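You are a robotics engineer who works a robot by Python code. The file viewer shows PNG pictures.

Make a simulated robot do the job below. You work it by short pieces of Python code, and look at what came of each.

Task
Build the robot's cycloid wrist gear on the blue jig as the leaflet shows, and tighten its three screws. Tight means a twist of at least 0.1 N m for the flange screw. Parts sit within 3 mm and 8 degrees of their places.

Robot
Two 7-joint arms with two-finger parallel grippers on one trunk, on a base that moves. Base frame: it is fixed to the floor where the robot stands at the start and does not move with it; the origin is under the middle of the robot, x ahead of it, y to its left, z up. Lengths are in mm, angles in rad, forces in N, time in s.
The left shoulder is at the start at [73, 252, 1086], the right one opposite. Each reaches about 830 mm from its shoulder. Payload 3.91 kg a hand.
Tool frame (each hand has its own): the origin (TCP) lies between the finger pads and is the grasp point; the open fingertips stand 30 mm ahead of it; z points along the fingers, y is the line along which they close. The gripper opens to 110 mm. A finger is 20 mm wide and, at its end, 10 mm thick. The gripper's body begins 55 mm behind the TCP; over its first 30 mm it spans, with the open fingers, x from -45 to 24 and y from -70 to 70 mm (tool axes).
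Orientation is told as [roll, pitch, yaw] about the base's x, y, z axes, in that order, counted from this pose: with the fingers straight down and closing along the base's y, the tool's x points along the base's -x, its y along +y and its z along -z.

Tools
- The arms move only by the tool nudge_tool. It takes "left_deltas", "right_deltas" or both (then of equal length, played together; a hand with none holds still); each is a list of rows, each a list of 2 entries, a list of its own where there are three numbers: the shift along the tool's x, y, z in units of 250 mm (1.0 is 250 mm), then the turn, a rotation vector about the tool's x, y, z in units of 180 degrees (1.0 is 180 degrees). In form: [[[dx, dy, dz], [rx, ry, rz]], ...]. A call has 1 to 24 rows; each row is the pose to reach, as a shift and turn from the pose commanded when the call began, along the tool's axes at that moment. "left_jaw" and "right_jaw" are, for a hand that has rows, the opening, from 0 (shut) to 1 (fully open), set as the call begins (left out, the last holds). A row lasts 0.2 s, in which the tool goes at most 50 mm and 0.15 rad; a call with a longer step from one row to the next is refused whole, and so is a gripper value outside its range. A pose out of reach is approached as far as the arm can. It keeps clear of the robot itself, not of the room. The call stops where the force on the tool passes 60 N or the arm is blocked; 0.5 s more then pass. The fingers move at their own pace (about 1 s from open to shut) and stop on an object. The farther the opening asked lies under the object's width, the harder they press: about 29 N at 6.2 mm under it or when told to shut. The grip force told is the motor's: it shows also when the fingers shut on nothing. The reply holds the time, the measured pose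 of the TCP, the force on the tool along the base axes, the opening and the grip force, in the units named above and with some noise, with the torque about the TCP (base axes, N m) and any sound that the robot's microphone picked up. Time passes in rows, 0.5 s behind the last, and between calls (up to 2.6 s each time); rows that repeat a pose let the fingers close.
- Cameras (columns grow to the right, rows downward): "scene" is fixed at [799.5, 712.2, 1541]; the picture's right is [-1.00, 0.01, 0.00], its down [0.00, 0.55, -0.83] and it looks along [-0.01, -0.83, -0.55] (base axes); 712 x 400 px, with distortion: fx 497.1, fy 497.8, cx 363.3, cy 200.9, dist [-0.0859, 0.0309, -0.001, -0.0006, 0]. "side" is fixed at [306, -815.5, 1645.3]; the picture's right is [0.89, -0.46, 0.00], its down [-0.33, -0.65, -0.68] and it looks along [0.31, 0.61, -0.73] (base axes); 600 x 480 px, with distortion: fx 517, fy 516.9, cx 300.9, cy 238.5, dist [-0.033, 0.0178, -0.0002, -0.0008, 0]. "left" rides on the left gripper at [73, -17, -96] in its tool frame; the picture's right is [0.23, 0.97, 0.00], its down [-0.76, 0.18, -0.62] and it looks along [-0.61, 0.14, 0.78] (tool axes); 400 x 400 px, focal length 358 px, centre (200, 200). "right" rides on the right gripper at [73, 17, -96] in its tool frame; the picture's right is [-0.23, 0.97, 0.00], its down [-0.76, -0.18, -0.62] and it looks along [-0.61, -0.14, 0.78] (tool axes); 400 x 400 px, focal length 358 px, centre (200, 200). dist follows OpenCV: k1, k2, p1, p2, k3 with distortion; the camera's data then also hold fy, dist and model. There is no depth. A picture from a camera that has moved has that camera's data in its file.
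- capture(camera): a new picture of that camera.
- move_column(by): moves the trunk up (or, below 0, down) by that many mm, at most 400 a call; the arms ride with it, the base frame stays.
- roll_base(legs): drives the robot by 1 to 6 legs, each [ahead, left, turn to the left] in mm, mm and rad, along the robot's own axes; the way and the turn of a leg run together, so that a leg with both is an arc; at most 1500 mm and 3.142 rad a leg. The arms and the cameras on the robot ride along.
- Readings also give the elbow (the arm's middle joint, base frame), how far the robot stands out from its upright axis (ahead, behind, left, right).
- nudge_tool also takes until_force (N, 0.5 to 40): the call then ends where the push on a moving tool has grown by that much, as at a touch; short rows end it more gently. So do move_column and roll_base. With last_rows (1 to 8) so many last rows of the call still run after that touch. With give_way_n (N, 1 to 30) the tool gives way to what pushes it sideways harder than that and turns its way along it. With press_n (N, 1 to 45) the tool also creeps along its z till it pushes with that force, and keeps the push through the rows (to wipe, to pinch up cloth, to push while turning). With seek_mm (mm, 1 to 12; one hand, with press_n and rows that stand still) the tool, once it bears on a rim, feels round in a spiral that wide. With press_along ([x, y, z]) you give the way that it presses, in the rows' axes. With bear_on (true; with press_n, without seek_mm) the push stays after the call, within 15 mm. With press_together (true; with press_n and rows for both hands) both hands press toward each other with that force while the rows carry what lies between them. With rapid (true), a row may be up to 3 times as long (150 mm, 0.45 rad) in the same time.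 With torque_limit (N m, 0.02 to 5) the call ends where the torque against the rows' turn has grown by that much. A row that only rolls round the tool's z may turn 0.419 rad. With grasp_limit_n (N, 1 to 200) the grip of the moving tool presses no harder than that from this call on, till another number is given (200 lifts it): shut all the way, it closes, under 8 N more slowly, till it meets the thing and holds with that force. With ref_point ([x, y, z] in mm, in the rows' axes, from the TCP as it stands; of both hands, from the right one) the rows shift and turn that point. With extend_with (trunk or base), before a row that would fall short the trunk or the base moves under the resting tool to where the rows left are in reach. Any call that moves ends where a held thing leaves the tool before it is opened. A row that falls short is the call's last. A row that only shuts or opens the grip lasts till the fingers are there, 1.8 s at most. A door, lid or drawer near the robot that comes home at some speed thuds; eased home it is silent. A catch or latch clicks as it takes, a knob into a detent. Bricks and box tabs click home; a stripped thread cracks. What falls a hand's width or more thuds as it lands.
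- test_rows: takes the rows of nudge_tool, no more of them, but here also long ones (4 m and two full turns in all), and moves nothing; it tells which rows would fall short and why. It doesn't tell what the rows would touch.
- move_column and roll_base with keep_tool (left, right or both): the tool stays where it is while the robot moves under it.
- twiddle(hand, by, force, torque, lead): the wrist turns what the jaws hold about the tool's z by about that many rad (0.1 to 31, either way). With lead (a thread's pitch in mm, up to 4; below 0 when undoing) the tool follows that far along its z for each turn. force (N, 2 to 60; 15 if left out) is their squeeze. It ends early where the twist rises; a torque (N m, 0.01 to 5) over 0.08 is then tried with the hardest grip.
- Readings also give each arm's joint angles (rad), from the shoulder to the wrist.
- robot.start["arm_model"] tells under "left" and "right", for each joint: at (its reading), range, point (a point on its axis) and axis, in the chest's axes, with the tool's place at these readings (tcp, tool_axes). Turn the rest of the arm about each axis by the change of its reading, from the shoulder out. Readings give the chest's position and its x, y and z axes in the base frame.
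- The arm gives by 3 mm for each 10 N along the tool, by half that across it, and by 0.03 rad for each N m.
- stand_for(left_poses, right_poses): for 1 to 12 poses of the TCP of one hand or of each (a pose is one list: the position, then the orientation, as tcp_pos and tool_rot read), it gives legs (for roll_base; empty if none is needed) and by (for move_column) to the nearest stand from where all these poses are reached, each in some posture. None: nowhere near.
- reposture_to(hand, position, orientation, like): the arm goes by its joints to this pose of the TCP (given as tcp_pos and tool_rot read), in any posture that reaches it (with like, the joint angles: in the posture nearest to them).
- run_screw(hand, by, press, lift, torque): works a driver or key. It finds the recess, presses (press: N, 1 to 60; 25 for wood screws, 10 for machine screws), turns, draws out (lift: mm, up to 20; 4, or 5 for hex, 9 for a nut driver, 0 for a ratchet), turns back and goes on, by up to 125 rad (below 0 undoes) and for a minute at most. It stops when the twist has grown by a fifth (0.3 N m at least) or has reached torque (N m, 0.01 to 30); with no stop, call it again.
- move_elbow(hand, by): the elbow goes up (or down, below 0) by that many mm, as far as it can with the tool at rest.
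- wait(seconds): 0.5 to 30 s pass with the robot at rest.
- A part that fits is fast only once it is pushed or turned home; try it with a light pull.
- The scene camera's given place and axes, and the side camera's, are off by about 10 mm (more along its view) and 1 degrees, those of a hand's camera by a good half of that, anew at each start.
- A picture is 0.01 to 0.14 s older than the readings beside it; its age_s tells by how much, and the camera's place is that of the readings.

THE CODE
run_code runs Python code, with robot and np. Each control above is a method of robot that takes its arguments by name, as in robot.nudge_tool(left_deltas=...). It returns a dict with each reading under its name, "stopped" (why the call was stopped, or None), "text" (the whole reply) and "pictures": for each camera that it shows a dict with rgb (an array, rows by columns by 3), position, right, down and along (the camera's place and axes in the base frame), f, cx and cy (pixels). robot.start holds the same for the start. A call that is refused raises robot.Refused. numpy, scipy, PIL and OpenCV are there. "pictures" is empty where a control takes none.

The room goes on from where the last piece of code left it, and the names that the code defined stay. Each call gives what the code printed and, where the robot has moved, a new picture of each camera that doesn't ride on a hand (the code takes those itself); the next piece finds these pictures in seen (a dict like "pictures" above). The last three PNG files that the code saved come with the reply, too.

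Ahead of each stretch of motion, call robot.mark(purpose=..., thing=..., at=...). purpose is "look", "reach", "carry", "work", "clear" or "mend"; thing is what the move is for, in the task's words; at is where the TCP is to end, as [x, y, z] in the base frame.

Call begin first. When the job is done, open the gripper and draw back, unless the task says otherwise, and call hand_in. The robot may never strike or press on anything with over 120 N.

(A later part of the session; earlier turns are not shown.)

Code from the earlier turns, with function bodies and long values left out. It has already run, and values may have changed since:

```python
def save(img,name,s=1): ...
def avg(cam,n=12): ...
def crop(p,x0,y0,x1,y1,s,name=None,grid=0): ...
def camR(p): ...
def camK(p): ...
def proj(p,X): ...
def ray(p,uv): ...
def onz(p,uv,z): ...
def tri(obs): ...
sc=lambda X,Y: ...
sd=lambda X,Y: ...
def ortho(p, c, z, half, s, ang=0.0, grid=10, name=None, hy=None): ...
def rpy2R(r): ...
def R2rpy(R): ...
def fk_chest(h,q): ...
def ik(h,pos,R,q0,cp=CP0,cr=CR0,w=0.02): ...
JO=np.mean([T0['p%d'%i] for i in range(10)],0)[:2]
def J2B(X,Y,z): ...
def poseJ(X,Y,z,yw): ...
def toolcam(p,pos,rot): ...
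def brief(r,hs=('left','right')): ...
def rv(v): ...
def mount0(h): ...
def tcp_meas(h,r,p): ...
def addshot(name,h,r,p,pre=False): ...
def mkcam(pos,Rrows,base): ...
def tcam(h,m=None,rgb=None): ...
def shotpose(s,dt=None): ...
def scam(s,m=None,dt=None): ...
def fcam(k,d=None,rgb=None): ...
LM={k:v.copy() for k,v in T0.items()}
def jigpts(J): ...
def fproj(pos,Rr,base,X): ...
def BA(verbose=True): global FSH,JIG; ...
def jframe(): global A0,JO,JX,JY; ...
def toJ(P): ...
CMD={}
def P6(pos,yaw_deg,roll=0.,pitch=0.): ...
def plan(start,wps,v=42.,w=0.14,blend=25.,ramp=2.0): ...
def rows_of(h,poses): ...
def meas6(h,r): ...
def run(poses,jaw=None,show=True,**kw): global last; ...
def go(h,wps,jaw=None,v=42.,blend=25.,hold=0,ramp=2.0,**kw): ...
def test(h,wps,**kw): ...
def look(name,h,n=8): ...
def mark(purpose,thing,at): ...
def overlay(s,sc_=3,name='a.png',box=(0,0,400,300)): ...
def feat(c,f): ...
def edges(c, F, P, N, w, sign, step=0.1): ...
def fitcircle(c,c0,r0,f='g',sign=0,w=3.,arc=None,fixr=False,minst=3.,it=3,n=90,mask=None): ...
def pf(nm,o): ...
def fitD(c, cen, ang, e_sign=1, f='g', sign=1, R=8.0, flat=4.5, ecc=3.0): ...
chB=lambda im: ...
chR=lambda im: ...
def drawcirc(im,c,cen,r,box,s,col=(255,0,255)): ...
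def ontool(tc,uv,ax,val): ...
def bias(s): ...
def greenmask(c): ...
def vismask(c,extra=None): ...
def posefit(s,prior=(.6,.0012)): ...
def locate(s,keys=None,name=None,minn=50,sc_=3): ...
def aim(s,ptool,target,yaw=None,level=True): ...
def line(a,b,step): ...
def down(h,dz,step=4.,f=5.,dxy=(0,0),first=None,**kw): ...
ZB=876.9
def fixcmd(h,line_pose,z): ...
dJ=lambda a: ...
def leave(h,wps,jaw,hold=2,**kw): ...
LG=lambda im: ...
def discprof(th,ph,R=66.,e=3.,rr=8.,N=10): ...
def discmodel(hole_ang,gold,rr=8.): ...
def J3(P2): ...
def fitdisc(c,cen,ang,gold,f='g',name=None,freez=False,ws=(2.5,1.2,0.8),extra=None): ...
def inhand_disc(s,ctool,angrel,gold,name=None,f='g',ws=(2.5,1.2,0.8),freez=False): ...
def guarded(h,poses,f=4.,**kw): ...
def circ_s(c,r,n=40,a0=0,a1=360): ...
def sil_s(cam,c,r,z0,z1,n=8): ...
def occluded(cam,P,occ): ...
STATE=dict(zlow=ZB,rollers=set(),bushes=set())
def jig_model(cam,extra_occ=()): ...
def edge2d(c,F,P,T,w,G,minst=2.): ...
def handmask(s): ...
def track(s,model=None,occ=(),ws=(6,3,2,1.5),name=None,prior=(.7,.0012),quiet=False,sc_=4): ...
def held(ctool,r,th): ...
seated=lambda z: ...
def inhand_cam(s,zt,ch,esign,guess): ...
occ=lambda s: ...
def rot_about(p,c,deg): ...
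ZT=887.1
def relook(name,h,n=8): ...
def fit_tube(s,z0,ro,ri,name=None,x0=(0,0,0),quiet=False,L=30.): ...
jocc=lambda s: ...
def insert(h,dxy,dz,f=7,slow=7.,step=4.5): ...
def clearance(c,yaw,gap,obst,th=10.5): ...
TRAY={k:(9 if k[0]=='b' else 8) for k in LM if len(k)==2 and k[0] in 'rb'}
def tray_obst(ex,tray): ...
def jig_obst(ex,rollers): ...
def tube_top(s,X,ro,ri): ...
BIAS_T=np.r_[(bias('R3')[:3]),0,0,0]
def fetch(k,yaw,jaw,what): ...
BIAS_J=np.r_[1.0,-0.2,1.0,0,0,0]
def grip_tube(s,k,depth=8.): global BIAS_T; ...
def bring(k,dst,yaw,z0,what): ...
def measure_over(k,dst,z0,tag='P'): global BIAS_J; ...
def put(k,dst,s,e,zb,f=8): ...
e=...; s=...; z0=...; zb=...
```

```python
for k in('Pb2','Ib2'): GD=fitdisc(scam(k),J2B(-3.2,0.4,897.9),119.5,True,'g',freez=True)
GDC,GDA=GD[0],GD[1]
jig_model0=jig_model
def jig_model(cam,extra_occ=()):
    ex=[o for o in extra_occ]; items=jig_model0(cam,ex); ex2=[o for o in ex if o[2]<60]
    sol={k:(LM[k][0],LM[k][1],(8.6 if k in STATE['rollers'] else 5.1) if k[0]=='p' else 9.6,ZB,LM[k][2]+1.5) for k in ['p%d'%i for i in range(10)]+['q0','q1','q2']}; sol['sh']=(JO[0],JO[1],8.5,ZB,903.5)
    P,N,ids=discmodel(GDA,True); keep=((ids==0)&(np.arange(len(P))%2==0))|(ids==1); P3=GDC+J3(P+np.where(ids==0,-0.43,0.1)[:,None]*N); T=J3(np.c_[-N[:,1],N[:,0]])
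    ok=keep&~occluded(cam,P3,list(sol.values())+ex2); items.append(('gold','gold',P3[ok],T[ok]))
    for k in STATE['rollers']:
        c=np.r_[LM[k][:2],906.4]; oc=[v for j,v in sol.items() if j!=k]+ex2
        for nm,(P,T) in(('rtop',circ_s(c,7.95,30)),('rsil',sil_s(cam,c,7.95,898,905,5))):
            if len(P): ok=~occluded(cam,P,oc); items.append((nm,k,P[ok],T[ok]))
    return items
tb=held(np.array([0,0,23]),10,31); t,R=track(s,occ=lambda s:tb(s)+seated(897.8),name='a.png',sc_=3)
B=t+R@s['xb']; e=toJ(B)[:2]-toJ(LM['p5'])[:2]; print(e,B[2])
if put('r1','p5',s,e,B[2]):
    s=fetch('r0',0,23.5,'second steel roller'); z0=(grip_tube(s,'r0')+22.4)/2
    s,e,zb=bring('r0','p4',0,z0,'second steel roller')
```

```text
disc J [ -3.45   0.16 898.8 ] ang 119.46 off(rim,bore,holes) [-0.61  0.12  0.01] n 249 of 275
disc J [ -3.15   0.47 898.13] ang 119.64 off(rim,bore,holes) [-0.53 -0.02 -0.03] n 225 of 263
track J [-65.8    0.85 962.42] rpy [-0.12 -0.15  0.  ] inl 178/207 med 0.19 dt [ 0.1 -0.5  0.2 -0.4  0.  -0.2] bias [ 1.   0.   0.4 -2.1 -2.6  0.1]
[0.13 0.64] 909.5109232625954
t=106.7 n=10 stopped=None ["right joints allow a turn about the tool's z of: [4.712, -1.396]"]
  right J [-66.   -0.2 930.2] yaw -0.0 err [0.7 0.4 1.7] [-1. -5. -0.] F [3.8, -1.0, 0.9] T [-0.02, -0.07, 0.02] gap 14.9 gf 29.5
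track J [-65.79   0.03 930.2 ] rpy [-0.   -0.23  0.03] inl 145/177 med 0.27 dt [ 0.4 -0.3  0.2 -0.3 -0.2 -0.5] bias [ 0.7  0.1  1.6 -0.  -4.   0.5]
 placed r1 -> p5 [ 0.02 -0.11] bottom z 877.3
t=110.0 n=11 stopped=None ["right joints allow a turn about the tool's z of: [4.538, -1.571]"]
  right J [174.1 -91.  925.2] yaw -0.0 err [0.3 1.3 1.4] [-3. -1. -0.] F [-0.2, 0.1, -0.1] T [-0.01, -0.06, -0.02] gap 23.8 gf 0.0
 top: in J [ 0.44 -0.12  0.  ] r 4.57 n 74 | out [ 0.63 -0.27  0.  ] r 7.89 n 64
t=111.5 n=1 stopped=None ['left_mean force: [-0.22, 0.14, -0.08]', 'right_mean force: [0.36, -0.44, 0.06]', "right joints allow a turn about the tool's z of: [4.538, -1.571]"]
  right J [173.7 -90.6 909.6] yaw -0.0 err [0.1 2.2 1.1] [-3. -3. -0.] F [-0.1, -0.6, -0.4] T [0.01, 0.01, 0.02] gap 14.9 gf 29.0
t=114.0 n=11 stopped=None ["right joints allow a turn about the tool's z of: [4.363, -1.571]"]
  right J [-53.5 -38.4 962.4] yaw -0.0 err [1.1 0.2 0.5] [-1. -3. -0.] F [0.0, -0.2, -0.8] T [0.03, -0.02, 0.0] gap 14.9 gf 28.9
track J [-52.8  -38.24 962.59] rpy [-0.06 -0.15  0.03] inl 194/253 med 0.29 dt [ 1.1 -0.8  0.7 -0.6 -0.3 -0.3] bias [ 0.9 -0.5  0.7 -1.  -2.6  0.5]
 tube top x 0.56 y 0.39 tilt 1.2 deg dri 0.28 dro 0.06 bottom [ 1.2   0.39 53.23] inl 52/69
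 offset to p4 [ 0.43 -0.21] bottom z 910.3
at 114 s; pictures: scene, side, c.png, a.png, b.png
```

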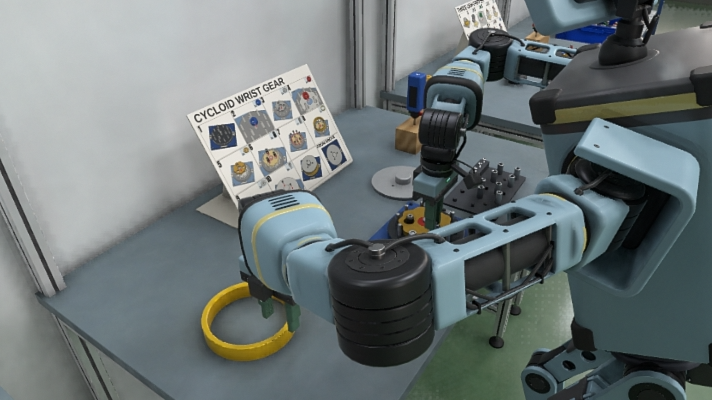

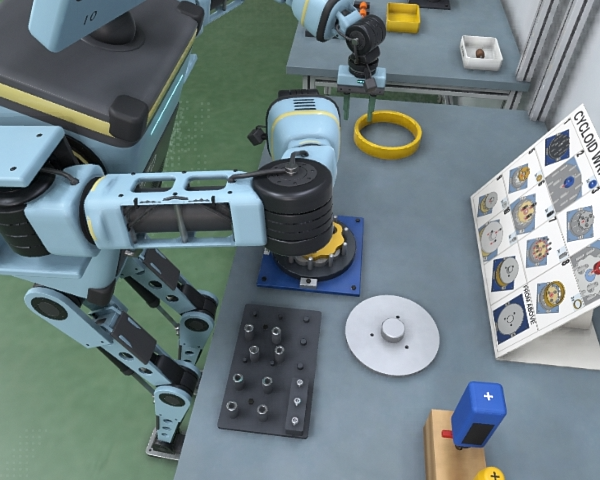

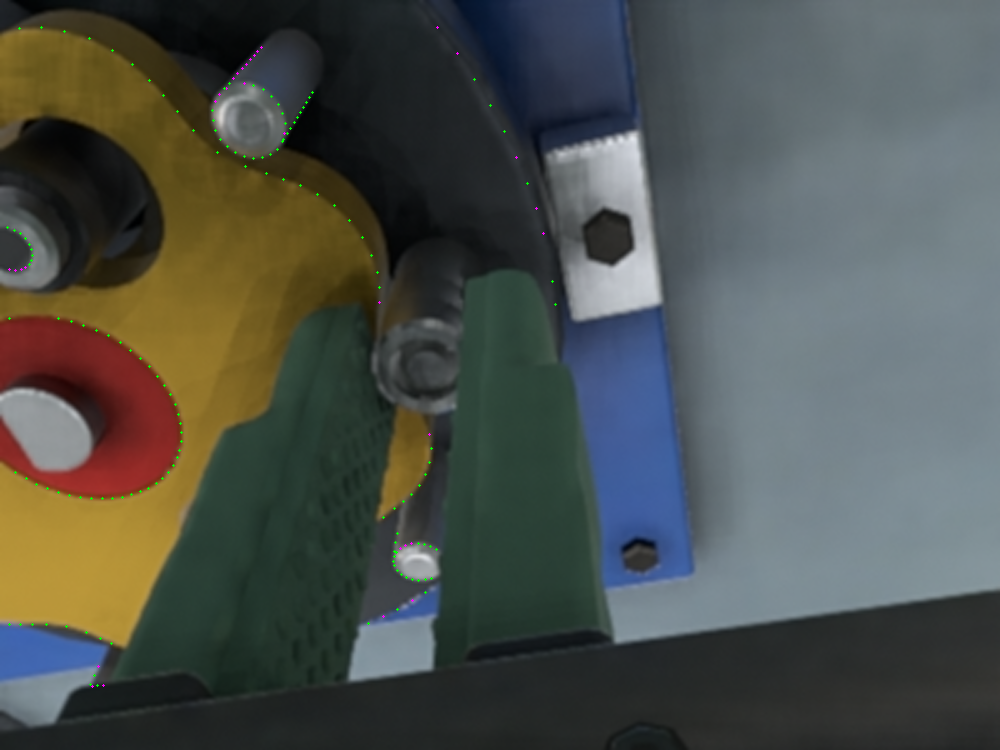

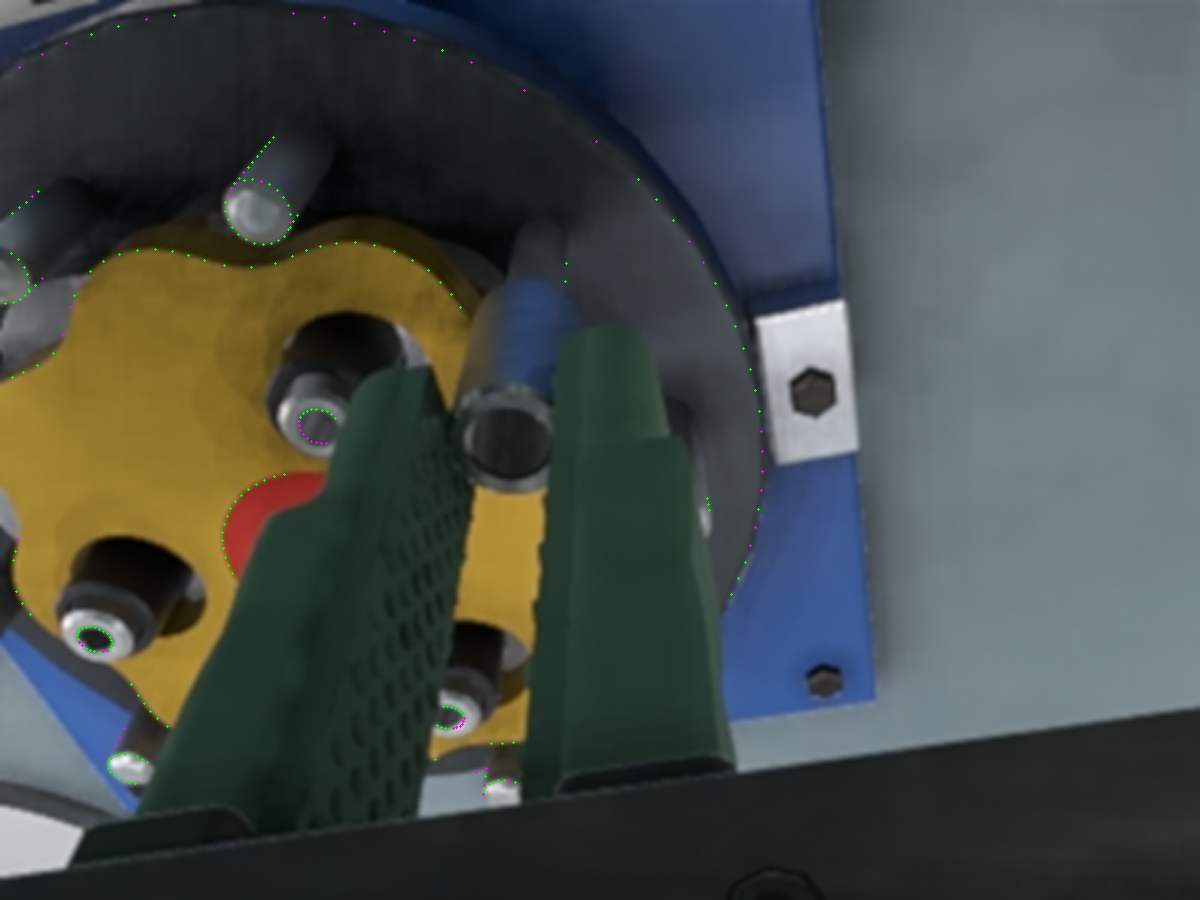

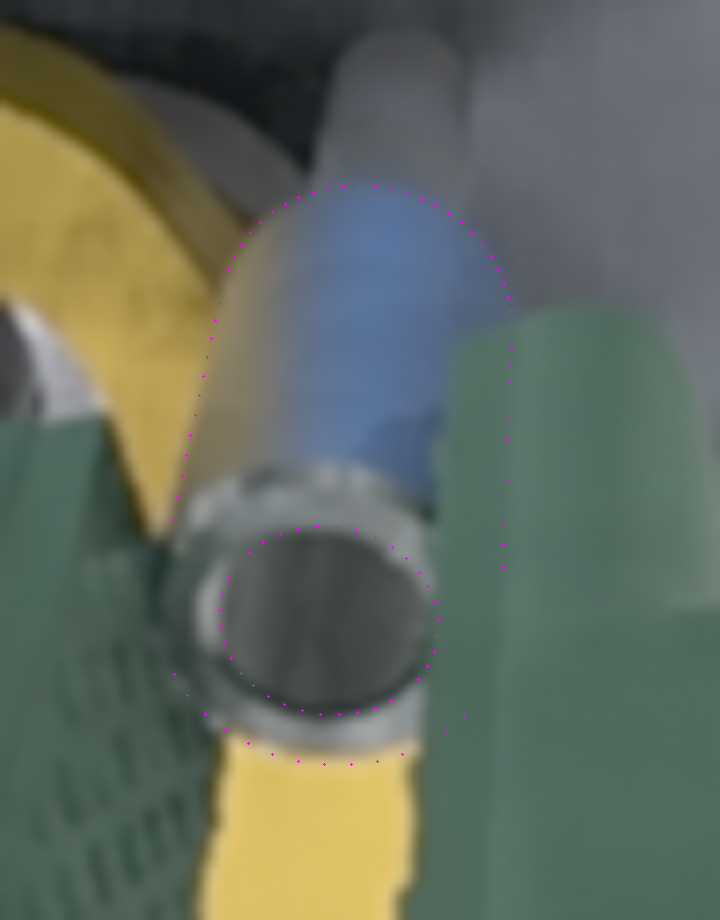

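```python
NTH=['first','second','third','fourth','fifth','sixth','seventh','eighth','ninth','tenth']
def roller(k,dst,yaw=0,yaw_pick=None):
    global s,e,zb
    what=NTH[len(STATE['rollers'])]+' steel roller'
    s=fetch(k,yaw if yaw_pick is None else yaw_pick,23.5,what); z0=(grip_tube(s,k)+22.4)/2
    s,e,zb=bring(k,dst,yaw,z0,what)
    if np.linalg.norm(e)>2.6 or (np.abs(s['edge']['e'])<.6).sum()<80: print('check'); return False
    return put(k,dst,s,e,zb)
ok=put('r0','p4',s,e,zb) and roller('r3','p6') and roller('r2','p3')
print(ok,STATE)
```

```text
t=116.3 n=10 stopped=None ["right joints allow a turn about the tool's z of: [4.363, -1.571]"]
  right J [-55.3 -38.9 929.6] yaw 0.2 err [1.3 1.7 2.1] [-1. -3.  4.] F [0.5, -0.7, 1.4] T [0.01, -0.04, -0.05] gap 14.9 gf 29.1
track J [-53.03 -38.04 929.37] rpy [-0.09 -0.11  0.14] inl 90/117 med 0.31 dt [ 0.4 -1.1  0.  -0.4 -0.1 -0.2] bias [ 0.8 -0.6  1.8 -1.6 -1.9  2.5]
 placed r0 -> p4 [ 0.24 -0.04] bottom z 877.1
t=119.4 n=12 stopped=None ["right joints allow a turn about the tool's z of: [4.712, -1.222]"]
  right J [222.2 -41.4 924.1] yaw 0.2 err [1.  0.7 0.3] [-1. -3.  4.] F [0.8, 0.2, -0.1] T [0.0, 0.03, -0.01] gap 23.9 gf 0.1
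 top: in J [-0.41 -0.54  0.  ] r 5.20 n 60 | out [-0.41 -1.07  0.  ] r 8.06 n 72
t=120.9 n=1 stopped=None ['left_mean force: [0.01, -0.15, 0.21]', 'right_mean force: [0.38, -0.34, -0.03]', "right joints allow a turn about the tool's z of: [4.712, -1.222]"]
  right J [222.5 -43.7 910. ] yaw -0.0 err [-0.6 -0.2  1.5] [-1.  0. -0.] F [0.5, 0.7, 0.0] T [0.01, 0.0, -0.03] gap 15.1 gf 28.8
t=123.5 n=12 stopped=None ["right joints allow a turn about the tool's z of: [4.712, -1.222]"]
  right J [-54.9  38.6 963. ] yaw -0.0 err [1.5 1.2 1. ] [-1.  0. -0.] F [-0.4, -0.9, -0.2] T [0.02, -0.04, 0.0] gap 15.1 gf 28.7
track J [-53.88  38.67 963.67] rpy [-0.13 -0.09  0.01] inl 131/167 med 0.22 dt [ 0.6 -0.6  1.1 -0.5 -0.   0.4] bias [ 1.   0.4  1.6 -2.3 -1.6  0.3]
 tube top x -1.02 y -0.07 tilt 1.6 deg dri 0.39 dro 0.11 bottom [-0.15 -0.07 53.39] inl 56/66
 offset to p6 [-0.35  0.56] bottom z 911.3
t=126.0 n=11 stopped=None ["right joints allow a turn about the tool's z of: [4.712, -1.222]"]
  right J [-54.9  37.8 929.1] yaw 0.1 err [1.4 1.7 2.3] [ 1. -6.  1.] F [2.1, -0.6, 3.3] T [-0.01, -0.05, 0.01] gap 15.1 gf 29.5
track J [-53.36  37.86 929.81] rpy [ 0.   -0.34  0.09] inl 109/157 med 0.35 dt [ 0.5 -0.7  0.8 -0.2  0.2  0.7] bias [ 0.6  0.4  3.   0.  -5.9  1.6]
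 placed r3 -> p6 [ 0.05 -0.03] bottom z 877.4
t=129.7 n=13 stopped=None ["right joints allow a turn about the tool's z of: [4.538, -1.396]"]
  right J [222.  -89.5 924.7] yaw 0.2 err [ 1.2 -0.2  0.9] [-6.  2.  3.] F [0.7, -0.5, 0.6] T [0.02, 0.0, 0.0] gap 24.0 gf 0.0
 top: in J [ 0.07 -0.18  0.  ] r 5.11 n 64 | out [ 0.19 -0.67  0.  ] r 8.00 n 71
t=131.1 n=1 stopped=None ['left_mean force: [0.17, -0.43, -0.13]', 'right_mean force: [-0.09, 0.15, 0.34]', "right joints allow a turn about the tool's z of: [4.538, -1.571]"]
  right J [221.4 -91.9 910.1] yaw 0.1 err [-0.   0.7  1.6] [-6.  2.  1.] F [0.3, -0.5, -0.2] T [0.02, 0.0, 0.0] gap 14.9 gf 29.4
t=133.7 n=11 stopped=None ["right joints allow a turn about the tool's z of: [4.363, -1.571]"]
  right J [-19.9 -63.7 961.2] yaw -0.1 err [-0.2  0.3 -0.4] [ 1.  1. -1.] F [0.0, -0.3, -0.3] T [0.0, 0.0, -0.03] gap 14.9 gf 28.7
track J [-19.8  -63.19 961.75] rpy [ 0.06  0.08 -0.  ] inl 215/283 med 0.31 dt [ 1.1 -0.1  0.1 -0.2 -0.3  0.1] bias [ 0.2 -0.1  0.2  1.   1.3 -0.1]
 tube top x -1.06 y 0.28 tilt 1.5 deg dri 0.25 dro 0.09 bottom [-0.27  0.28 53.41] inl 55/65
 offset to p3 [0.4  0.14] bottom z 909.3
t=136.1 n=10 stopped=None ["right joints allow a turn about the tool's z of: [4.189, -1.571]"]
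  right J [-20.8 -63.9 930. ] yaw -0.1 err [0.  0.8 1.8] [ 3.  0. -1.] F [2.3, -0.8, 2.0] T [-0.02, -0.04, -0.01] gap 14.9 gf 29.2
track J [-19.91 -63.5  929.44] rpy [ 0.11 -0.02  0.  ] inl 136/219 med 0.44 dt [ 1.3 -0.8  0.1 -0.7  0.1  0.5] bias [-0.1 -0.2  1.2  2.  -0.3  0.1]
 placed r2 -> p3 [ 0.24 -0.08] bottom z 877.0
True {'zlow': 897.5, 'rollers': {'p4', 'p6', 'p3', 'p5'}, 'bushes': {'q0', 'q1', 'q2'}, 'zroll': 908}
at 136 s; pictures: scene, side, a.png, b.png, c.png
```

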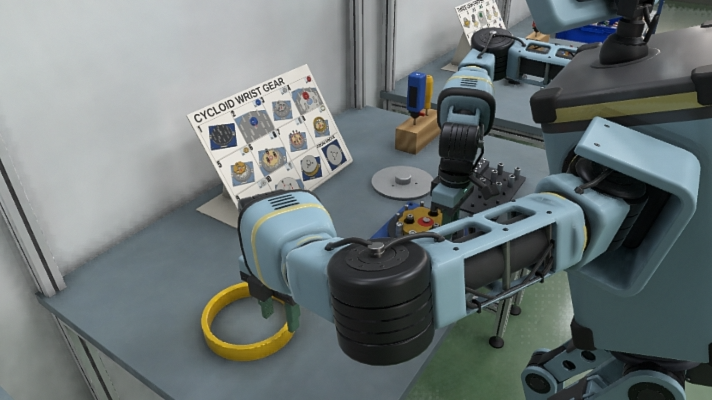

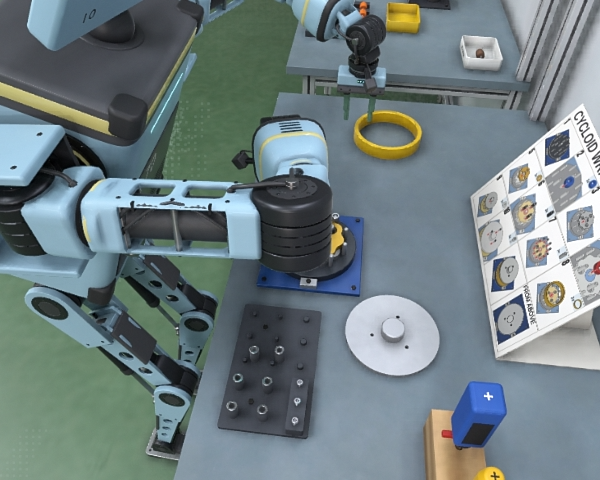

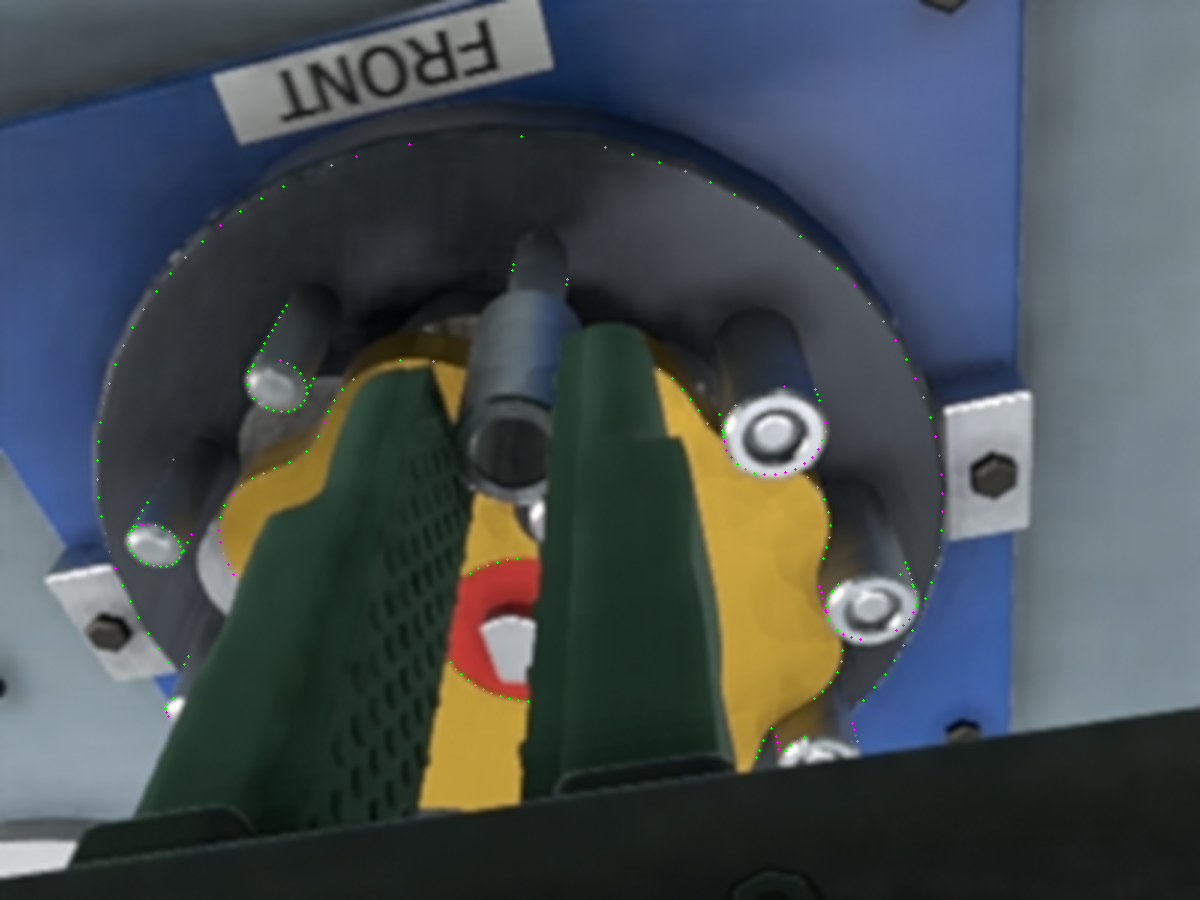

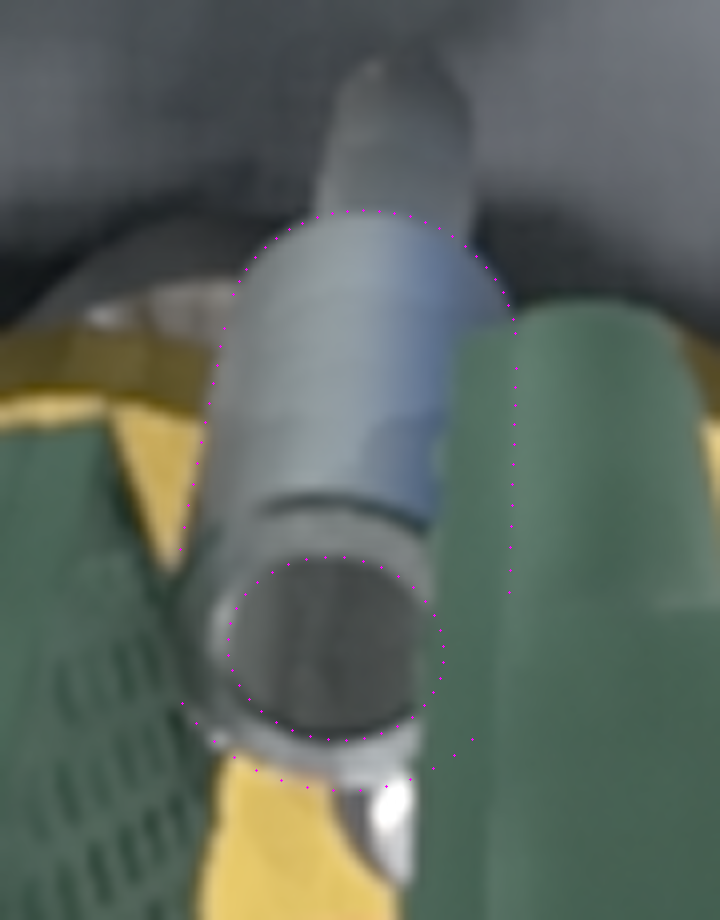

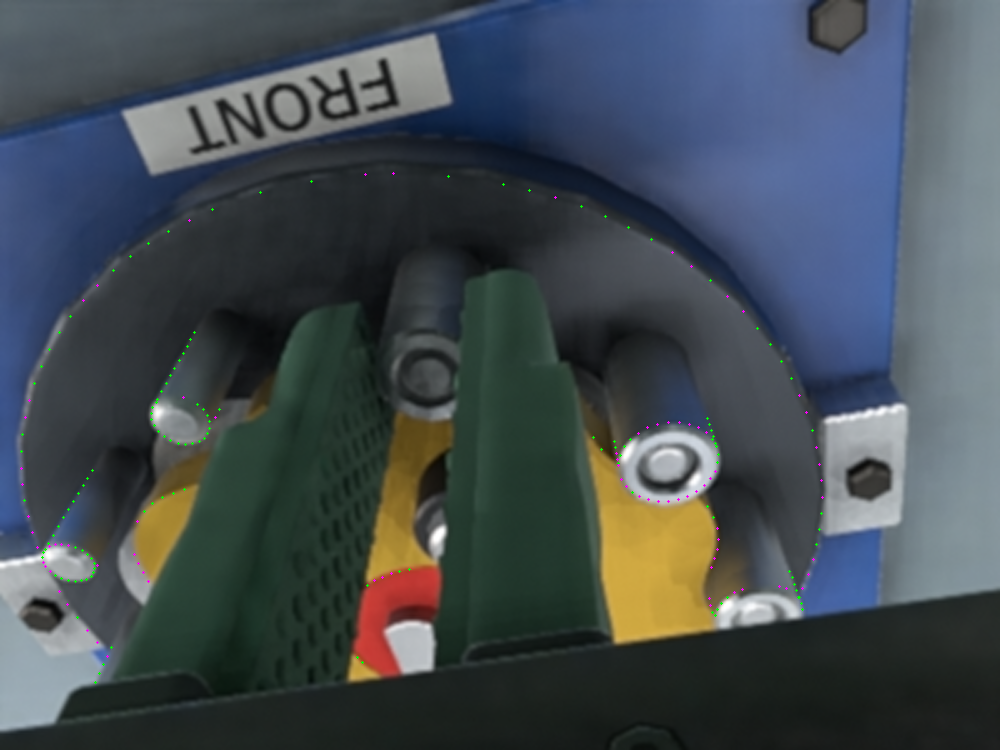

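```python
c=scam('Pr2')
for z in(906.4,907.2,908): pf('p4 %.1f'%z,fitcircle(c,np.r_[LM['p4'][:2],z],7.9,'g',-1,w=1.2))
print(toJ(LM['p4']))
ZRT=907.2
def jig_model(cam,extra_occ=()):
    ex=[o for o in extra_occ]; items=jig_model0(cam,ex); ex2=[o for o in ex if o[2]<60]
    sol={k:(LM[k][0],LM[k][1],(8.6 if k in STATE['rollers'] else 5.1) if k[0]=='p' else 9.6,ZB,LM[k][2]+2) for k in ['p%d'%i for i in range(10)]+['q0','q1','q2']}; sol['sh']=(JO[0],JO[1],8.5,ZB,903.5)
    P,N,ids=discmodel(GDA,True); keep=((ids==0)&(np.arange(len(P))%2==0))|(ids==1); P3=GDC+J3(P+np.where(ids==0,-0.43,0.1)[:,None]*N); T=J3(np.c_[-N[:,1],N[:,0]])
    ok=keep&~occluded(cam,P3,list(sol.values())+ex2); items.append(('gold','gold',P3[ok],T[ok]))
    for k in STATE['rollers']:
        c=np.r_[LM[k][:2],ZRT]; oc=[v for j,v in sol.items() if j!=k]+ex2
        for nm,(P,T) in(('rtop',circ_s(c,7.9,30)),('rsil',sil_s(cam,c,7.95,898,905,5))):
            if len(P): ok=~occluded(cam,P,oc); items.append((nm,k,P[ok],T[ok]))
    return items
ok=roller('r5','p7') and roller('r4','p2') and roller('r7','p8')
print(ok,STATE)
```

```text
p4 906.4 J [-53.55 -37.67 906.4 ] r 7.43 med 0.10 n 75 uv [258.3 145.4]
p4 907.2 J [-53.53 -38.14 907.2 ] r 7.38 med 0.09 n 77 uv [258.3 145.4]
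p4 908.0 J [-53.48 -38.64 908.  ] r 7.35 med 0.10 n 77 uv [258.3 145.4]
[-53.37 -38.78 905.53]
t=139.2 n=12 stopped=None ["right joints allow a turn about the tool's z of: [4.887, -1.047]"]
  right J [259.4 -32.1 925.8] yaw -0.1 err [-0.5 -0.4  2. ] [ 3.  0. -1.] F [0.2, 0.7, 0.8] T [-0.02, 0.0, -0.01] gap 24.1 gf 0.0
 top: in J [ 0.11 -0.67  0.  ] r 4.68 n 83 | out [ 0.03 -0.73  0.  ] r 8.08 n 65
t=140.7 n=1 stopped=None ['left_mean force: [0.12, -0.19, -0.16]', 'right_mean force: [0.03, -0.21, -0.05]', "right joints allow a turn about the tool's z of: [4.887, -1.222]"]
  right J [257.6 -30.9 909.2] yaw -0.1 err [ 0.5 -0.   0.7] [ 1.  0. -1.] F [-0.2, 0.7, -0.5] T [-0.01, -0.01, 0.0] gap 14.5 gf 28.6
t=143.5 n=12 stopped=None ["right joints allow a turn about the tool's z of: [4.887, -1.222]"]
  right J [-21.4  62.5 963.8] yaw -0.1 err [0.9 1.  1.7] [ 1.  0. -1.] F [-0.3, 0.6, -0.9] T [0.01, 0.01, 0.0] gap 14.5 gf 29.0
track J [-20.45  61.72 964.21] rpy [ 0.09 -0.03 -0.05] inl 153/187 med 0.23 dt [-0.6 -0.4 -0.  -0.   0.1 -0.3] bias [-0.3  0.7  2.2  1.7 -0.5 -0.9]
 tube top x 0.18 y 0.19 tilt 1.7 deg dri 0.35 dro -0.13 bottom [ 1.1   0.19 53.41] inl 52/70
 offset to p7 [-0.25 -1.64] bottom z 911.8
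t=146.7 n=11 stopped=stopped in row 11 (right hand): the force on the tool changed by as much as was asked; the commanded pose now lies on the row's line, as far along as the tool got ["right joints allow a turn about the tool's z of: [4.712, -1.222]", "stopped in row 11 (right hand): the force on the tool changed by as much as was asked; the commanded pose now lies on the row's line, as far along as the tool got"]
  right J [-19.3  62.6 931.5] yaw -0.1 err [-1.3  0.2  5.2] [ 3.  0. -1.] F [0.4, 0.6, -0.1] T [-0.03, -0.03, -0.03] gap 14.5 gf 28.8
track J [-20.04  63.14 930.88] rpy [ 0.15 -0.06 -0.03] inl 105/155 med 0.33 dt [ 1.8 -0.1  0.5 -0.1  0.  -0.3] bias [-0.4  0.5 -0.6  2.6 -1.  -0.6]
 placed r5 -> p7 [ 0.11 -0.19] bottom z 878.5
t=149.8 n=13 stopped=None ["right joints allow a turn about the tool's z of: [4.712, -1.222]"]
  right J [262.3 -74.3 923.3] yaw 0.1 err [ 0.1  0.3 -0.5] [ 2. -1.  1.] F [0.0, -0.4, 0.1] T [0.0, -0.04, 0.0] gap 23.7 gf 0.0
 top: in J [ 0.88 -1.45  0.  ] r 5.17 n 59 | out [ 0.86 -1.81  0.  ] r 8.04 n 78
t=151.3 n=1 stopped=None ['left_mean force: [-0.25, -0.21, 0.22]', 'right_mean force: [-0.01, -0.05, -0.42]', "right joints allow a turn about the tool's z of: [4.712, -1.396]"]
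  right J [263.2 -75.1 907.7] yaw 0.1 err [ 0.2  0.  -0.8] [2. 0. 1.] F [0.3, 0.1, 1.2] T [0.02, -0.02, -0.01] gap 14.7 gf 28.7
t=154.0 n=11 stopped=None ["right joints allow a turn about the tool's z of: [4.538, -1.571]"]
  right J [ 20.2 -64.7 958.5] yaw 0.1 err [-1.4  1.6 -1.5] [ 2. -1.  1.] F [0.6, 0.7, 0.0] T [0.02, 0.02, 0.01] gap 14.7 gf 29.2
track J [ 19.45 -63.35 959.37] rpy [ 0.1  -0.09  0.05] inl 200/283 med 0.36 dt [ 1.3 -0.3  0.5 -0.4 -0.3 -0.3] bias [ 0.1  1.5 -0.6  1.7 -1.6  0.9]
 tube top x -0.21 y 0.09 tilt -0.8 deg dri 1.00 dro -0.22 bottom [-0.63  0.09 52.09] inl 43/53
 offset to p2 [-1.07 -0.1 ] bottom z 908.3
t=156.3 n=10 stopped=None ["right joints allow a turn about the tool's z of: [4.363, -1.571]"]
  right J [ 19.5 -62.8 927.7] yaw 0.1 err [ 1.  2. -0.] [4. 0. 1.] F [-0.3, 1.8, 2.1] T [0.07, -0.04, 0.04] gap 14.7 gf 28.6
track J [ 21.03 -62.92 927.9 ] rpy [ 0.24 -0.03  0.  ] inl 126/179 med 0.32 dt [ 0.7 -1.1  0.3 -0.2 -0.1 -0.1] bias [ 0.1  0.8  0.2  4.1 -0.5  0. ]
 placed r4 -> p2 [0.39 0.27] bottom z 876.8
t=159.4 n=12 stopped=None ["right joints allow a turn about the tool's z of: [4.887, -1.047]"]
  right J [317.9 -44.3 921.5] yaw -0.0 err [-1.   0.5 -2.3] [-1.  3. -0.] F [0.1, 0.8, 0.4] T [-0.01, 0.03, -0.02] gap 24.1 gf 0.1
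 top: in J [ 0.29 -1.7   0.  ] r 4.60 n 79 | out [ 0.31 -1.9   0.  ] r 8.01 n 78
t=161.0 n=1 stopped=None ['left_mean force: [0.04, -0.41, 0.03]', 'right_mean force: [-0.29, 0.05, -0.16]', "right joints allow a turn about the tool's z of: [4.887, -1.047]"]
  right J [316.1 -43.7 908.3] yaw -0.0 err [ 0.   1.  -0.2] [-3.  1. -0.] F [0.3, 0.1, 0.4] T [-0.03, -0.04, -0.04] gap 15.0 gf 29.0
t=163.9 n=13 stopped=None ["right joints allow a turn about the tool's z of: [5.061, -1.222]"]
  right J [ 19.9  64.4 959. ] yaw -0.0 err [ 1.7  0.4 -2.3] [-3.  1. -0.] F [0.0, 0.3, -0.1] T [0.03, 0.03, 0.04] gap 15.0 gf 28.4
track J [ 20.42  63.4  959.82] rpy [-0.13  0.01 -0.01] inl 126/179 med 0.37 dt [ 0.5 -0.   0.7  0.3 -0.1 -0.7] bias [ 0.7  0.5 -1.5 -2.3  0.2 -0.1]
 tube top x -1.35 y -0.36 tilt 2.3 deg dri 0.50 dro -0.33 bottom [-0.09 -0.36 52.41] inl 53/62
 offset to p8 [0.34 1.36] bottom z 908.4
t=166.3 n=10 stopped=None ["right joints allow a turn about the tool's z of: [4.712, -1.222]"]
  right J [ 19.8  61.4 927.6] yaw -0.1 err [ 0.2  1.2 -1.4] [ 1. -2. -1.] F [3.0, 0.8, 0.6] T [0.04, -0.09, -0.02] gap 15.0 gf 29.3
track J [ 20.62  62.12 928.5 ] rpy [ 0.03 -0.08 -0.03] inl 122/173 med 0.33 dt [ 0.7 -0.4  1.   0.   0.3 -0.2] bias [ 0.3  0.1 -0.5  0.6 -1.4 -0.5]
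 placed r7 -> p8 [0.39 0.16] bottom z 877.1
True {'zlow': 897.5, 'rollers': {'p5', 'p8', 'p4', 'p7', 'p2', 'p6', 'p3'}, 'bushes': {'q0', 'q1', 'q2'}, 'zroll': 908}
at 166 s; pictures: scene, side, a.png, b.png, c.png
```

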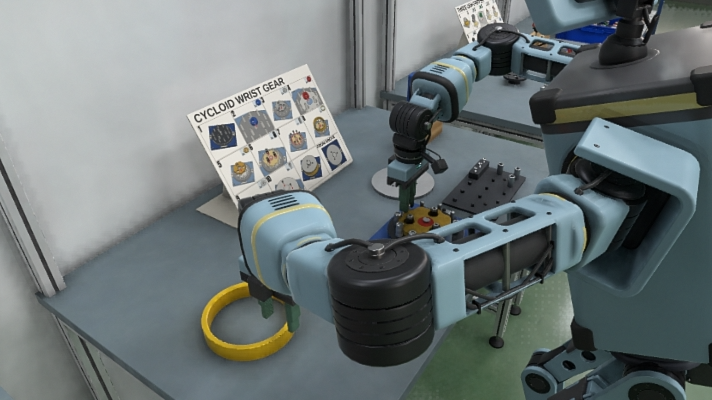

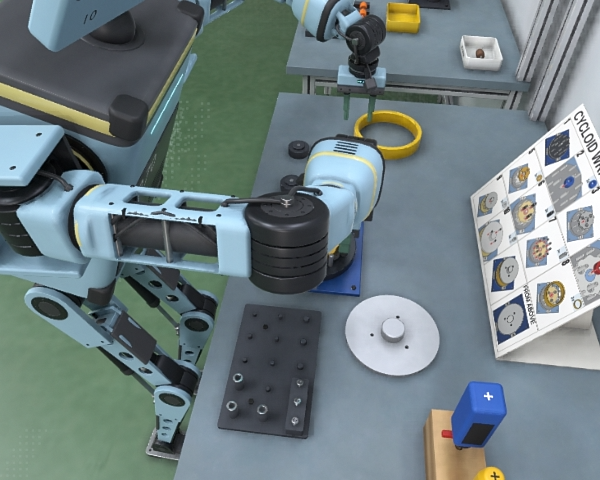

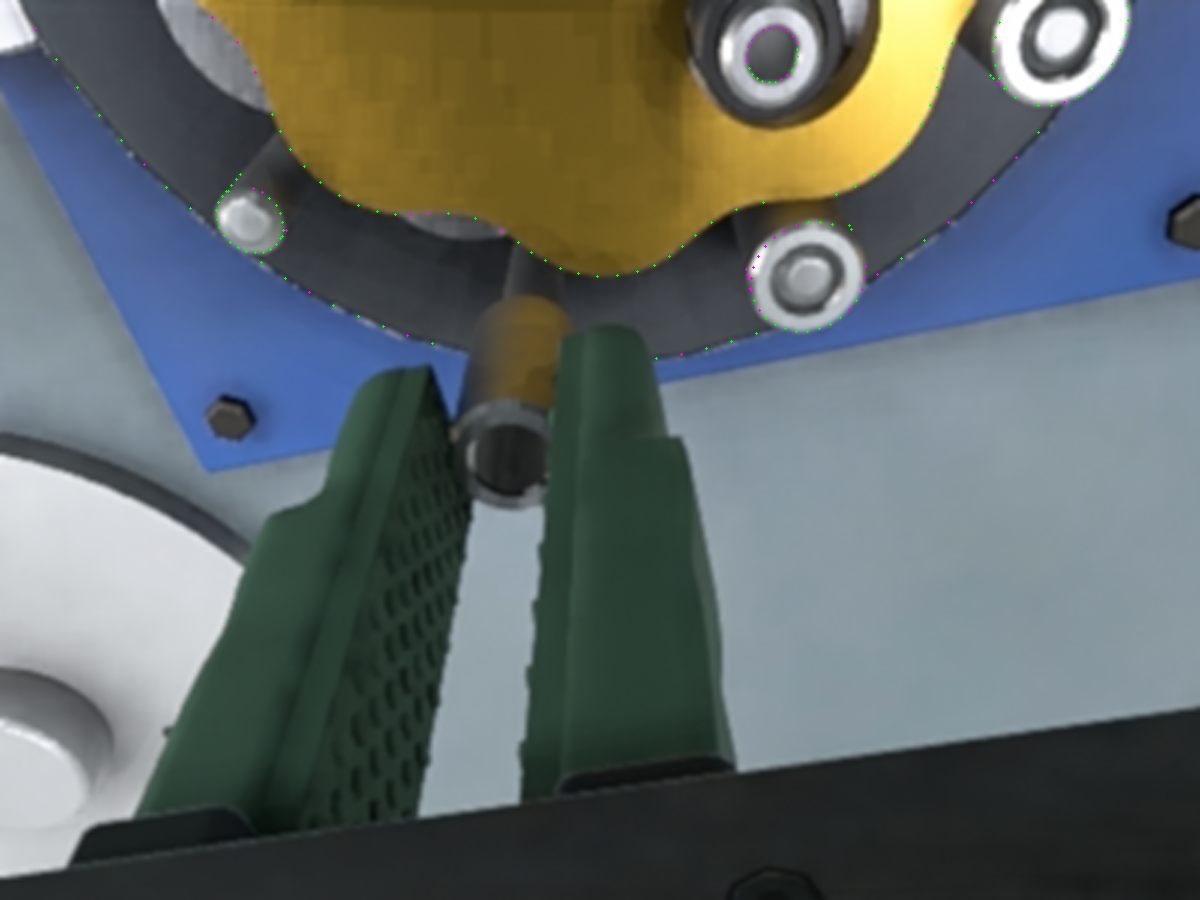

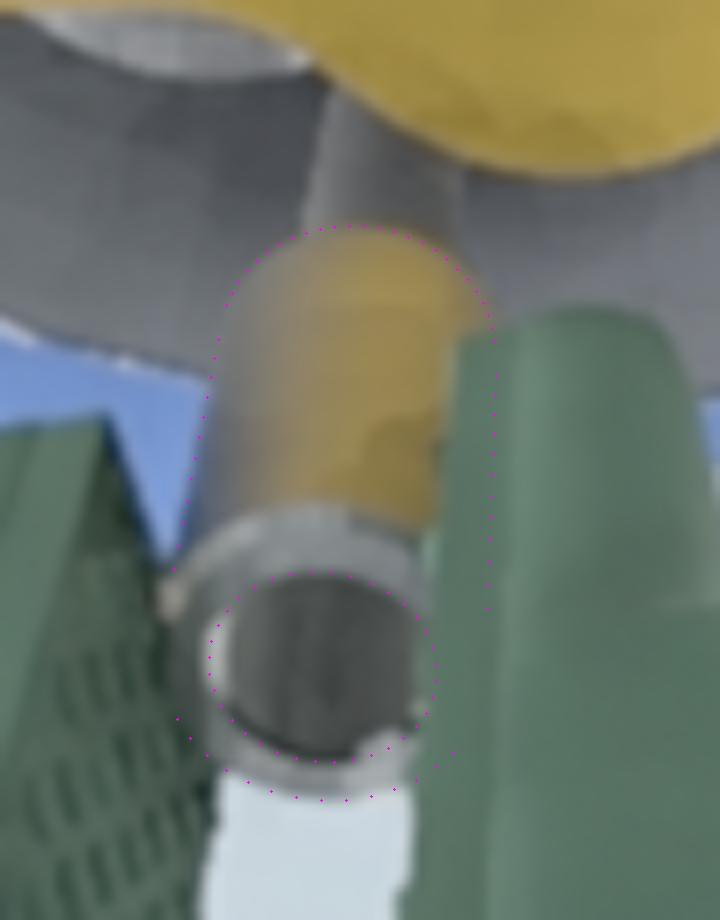

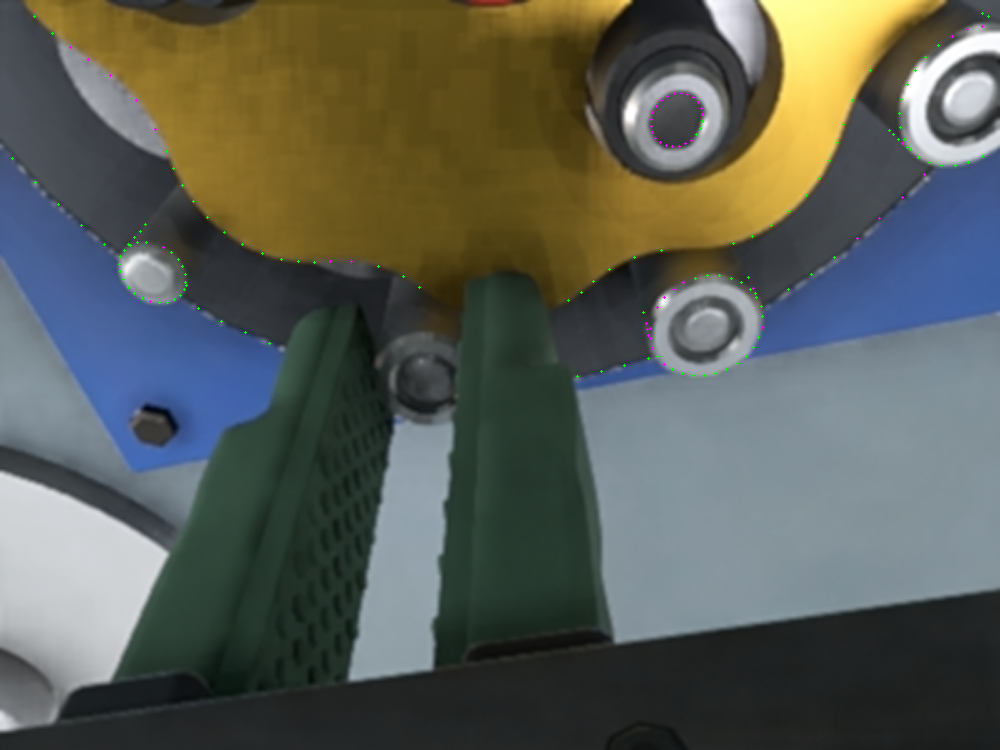

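```python
CMD['right'][2]-=2.0; BIAS_J[2]=0.9
print([ (y,round(clearance(LM['p0'],y,24,jig_obst('p0',{'p1','p9'})),1)) for y in(-90,-80,-70,-60,-55)])
ok=roller('r6','p1') and roller('r9','p9') and roller('r8','p0',-70,0)
print(ok,STATE)
```

```text
[(-90, np.float64(8.5)), (-80, np.float64(8.3)), (-70, np.float64(8.2)), (-60, np.float64(6.0)), (-55, np.float64(4.6))]
t=169.6 n=13 stopped=None ["right joints allow a turn about the tool's z of: [4.887, -1.047]"]
  right J [317.  -91.1 923.9] yaw 0.1 err [0.2 0.5 0.1] [2. 1. 1.] F [-0.2, 0.5, 1.3] T [0.0, 0.0, -0.01] gap 23.7 gf 0.0
 top: in J [ 0.06 -1.37  0.  ] r 4.63 n 83 | out [ 0.05 -1.5   0.  ] r 8.02 n 81
t=171.2 n=1 stopped=None ['left_mean force: [-0.25, -0.08, 0.31]', 'right_mean force: [-0.02, -0.02, -0.26]', "right joints allow a turn about the tool's z of: [4.887, -1.047]"]
  right J [317.4 -93.  911.1] yaw 0.1 err [-0.5  0.8  2.6] [-2.  1.  1.] F [0.0, 0.6, -0.8] T [0.01, 0.01, -0.01] gap 15.1 gf 29.5
t=173.8 n=12 stopped=None ["right joints allow a turn about the tool's z of: [4.363, -1.571]"]
  right J [ 54.  -38.4 962.1] yaw 0.1 err [ 0.4 -0.  -0. ] [0. 2. 1.] F [-0.7, 0.4, -0.2] T [-0.01, 0.03, -0.01] gap 15.1 gf 29.1
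track J [ 54.68 -38.28 961.63] rpy [-0.04  0.13  0.02] inl 233/298 med 0.30 dt [ 1.1 -0.3 -0.3 -0.1  0.2 -0.7] bias [ 0.1 -0.7 -0.5 -0.7  2.2  0.3]
 tube top x -0.54 y 0.57 tilt 2.2 deg dri 1.58 dro -1.31 bottom [ 0.66  0.57 53.69] inl 42/58
 offset to p1 [1.06 0.32] bottom z 908.9
t=176.2 n=10 stopped=None ["right joints allow a turn about the tool's z of: [4.363, -1.571]"]
  right J [ 52.8 -39.6 929.7] yaw 0.1 err [-0.3  0.7  0.5] [-2.  1.  1.] F [-0.5, 0.6, -0.7] T [0.0, 0.03, -0.02] gap 15.1 gf 29.0
track J [ 53.29 -39.34 929.73] rpy [-0.1   0.06  0.02] inl 158/206 med 0.29 dt [ 0.9 -0.5 -0.3 -0.2 -0.  -0.7] bias [-0.3  0.1  0.5 -1.8  1.1  0.3]
 placed r6 -> p1 [-0.27 -0.68] bottom z 877.0
t=179.5 n=13 stopped=None ["right joints allow a turn about the tool's z of: [5.061, -0.698]"]
  right J [365.2 -44.9 924.1] yaw 0.1 err [-0.7  0.4  0.3] [-1.  3.  1.] F [-1.0, 0.5, 0.0] T [0.0, 0.0, 0.0] gap 24.0 gf 0.1
 top: in J [ 0.85 -2.1   0.  ] r 4.55 n 90 | out [ 0.82 -2.27  0.  ] r 8.08 n 89
t=181.1 n=1 stopped=None ['left_mean force: [-0.14, -0.15, -0.05]', 'right_mean force: [0.27, 0.04, 0.29]', "right joints allow a turn about the tool's z of: [5.061, -0.698]"]
  right J [365.1 -42.3 909.2] yaw -0.1 err [0.5 0.  0.7] [ 0.  4. -1.] F [0.2, 0.1, 0.8] T [0.01, -0.01, -0.02] gap 14.9 gf 28.9
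t=183.9 n=13 stopped=None ["right joints allow a turn about the tool's z of: [4.712, -1.222]"]
  right J [ 51.4  39.9 963.8] yaw -0.1 err [2.3 1.1 1.4] [ 0.  2. -1.] F [0.3, 0.3, -0.1] T [0.02, -0.01, -0.02] gap 14.9 gf 29.0
track J [ 52.46  39.02 963.09] rpy [-0.04  0.11  0.01] inl 187/230 med 0.23 dt [-0.4  0.2  0.1 -0.1  0.1  0.3] bias [ 0.9  0.7  0.6 -0.7  1.9  0.3]
 tube top x -0.78 y 0.38 tilt 0.7 deg dri 0.39 dro 0.30 bottom [-0.4   0.38 53.34] inl 54/64
 offset to p9 [-1.06  0.73] bottom z 910.7
t=186.5 n=11 stopped=None ["right joints allow a turn about the tool's z of: [4.712, -1.222]"]
  right J [ 52.5  39.  927.9] yaw 0.1 err [2.  1.1 0.2] [-1.  4.  2.] F [2.2, -0.5, 2.6] T [-0.03, -0.06, -0.01] gap 14.9 gf 29.1
track J [ 53.41  38.64 929.61] rpy [-0.1   0.17  0.12] inl 182/230 med 0.25 dt [ 0.5 -0.6  1.7  0.1 -0.5 -0.1] bias [ 1.2  0.5  1.9 -1.8  3.   2.1]
 placed r9 -> p9 [-0.06  0.29] bottom z 877.3
t=190.2 n=13 stopped=None ["right joints allow a turn about the tool's z of: [5.061, -0.873]"]
  right J [367.2 -91.3 924.9] yaw 0.1 err [-1.1 -0.8  1.1] [-1.  4.  2.] F [-0.2, -0.6, -0.2] T [-0.01, -0.02, -0.02] gap 23.9 gf 0.1
 top: in J [ 1.   -1.99  0.  ] r 4.52 n 87 | out [ 1.1  -2.18  0.  ] r 7.97 n 70
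t=191.8 n=1 stopped=None ['left_mean force: [0.16, -0.2, 0.26]', 'right_mean force: [0.05, 0.21, 0.15]', "right joints allow a turn about the tool's z of: [5.061, -0.873]"]
  right J [364.2 -91.5 909.2] yaw 0.1 err [-0.5  1.1  0.7] [-1.  2.  2.] F [0.3, -0.1, 0.2] T [0.02, 0.04, -0.02] gap 14.9 gf 28.8
t=194.8 n=14 stopped=None ["right joints allow a turn about the tool's z of: [3.316, -2.618]"]
  right J [ 65.5  -0.2 961.8] yaw -69.8 err [ 0.7  0.9 -0.2] [-4. -2.  4.] F [-0.4, -0.5, -0.5] T [-0.02, -0.01, -0.03] gap 14.9 gf 29.4
track J [ 65.74   0.8  962.65] rpy [ -0.2   -0.17 -69.76] inl 128/186 med 0.44 dt [ 0.8 -0.4  0.5 -0.  -0.   0.2] bias [ 1.4  0.1  0.7 -3.5 -3.   4.2]
 tube top x -1.21 y 0.18 tilt 1.7 deg dri 0.13 dro -0.10 bottom [-0.31  0.18 53.1 ] inl 54/66
 offset to p0 [0.66 1.03] bottom z 910.5
t=197.5 n=11 stopped=None ["right joints allow a turn about the tool's z of: [3.316, -2.618]"]
  right J [ 65.3  -0.1 928.1] yaw -70.3 err [ 1.3 -0.1  0.6] [ 0. -2. -5.] F [3.1, -0.1, -0.5] T [0.02, -0.09, -0.01] gap 14.9 gf 29.8
track J [ 65.67  -0.57 929.97] rpy [ -0.04  -0.11 -70.22] inl 122/179 med 0.41 dt [ 0.5  0.3  1.5  0.3 -0.2  0.4] bias [ 0.7 -0.1  2.5 -0.8 -1.9 -3.8]
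 placed r8 -> p0 [ 0.48 -0.23] bottom z 877.9
True {'zlow': 897.5, 'rollers': {'p9', 'p0', 'p1', 'p5', 'p8', 'p4', 'p7', 'p2', 'p6', 'p3'}, 'bushes': {'q0', 'q1', 'q2'}, 'zroll': 908}
at 198 s; pictures: scene, side, a.png, b.png, c.png
```

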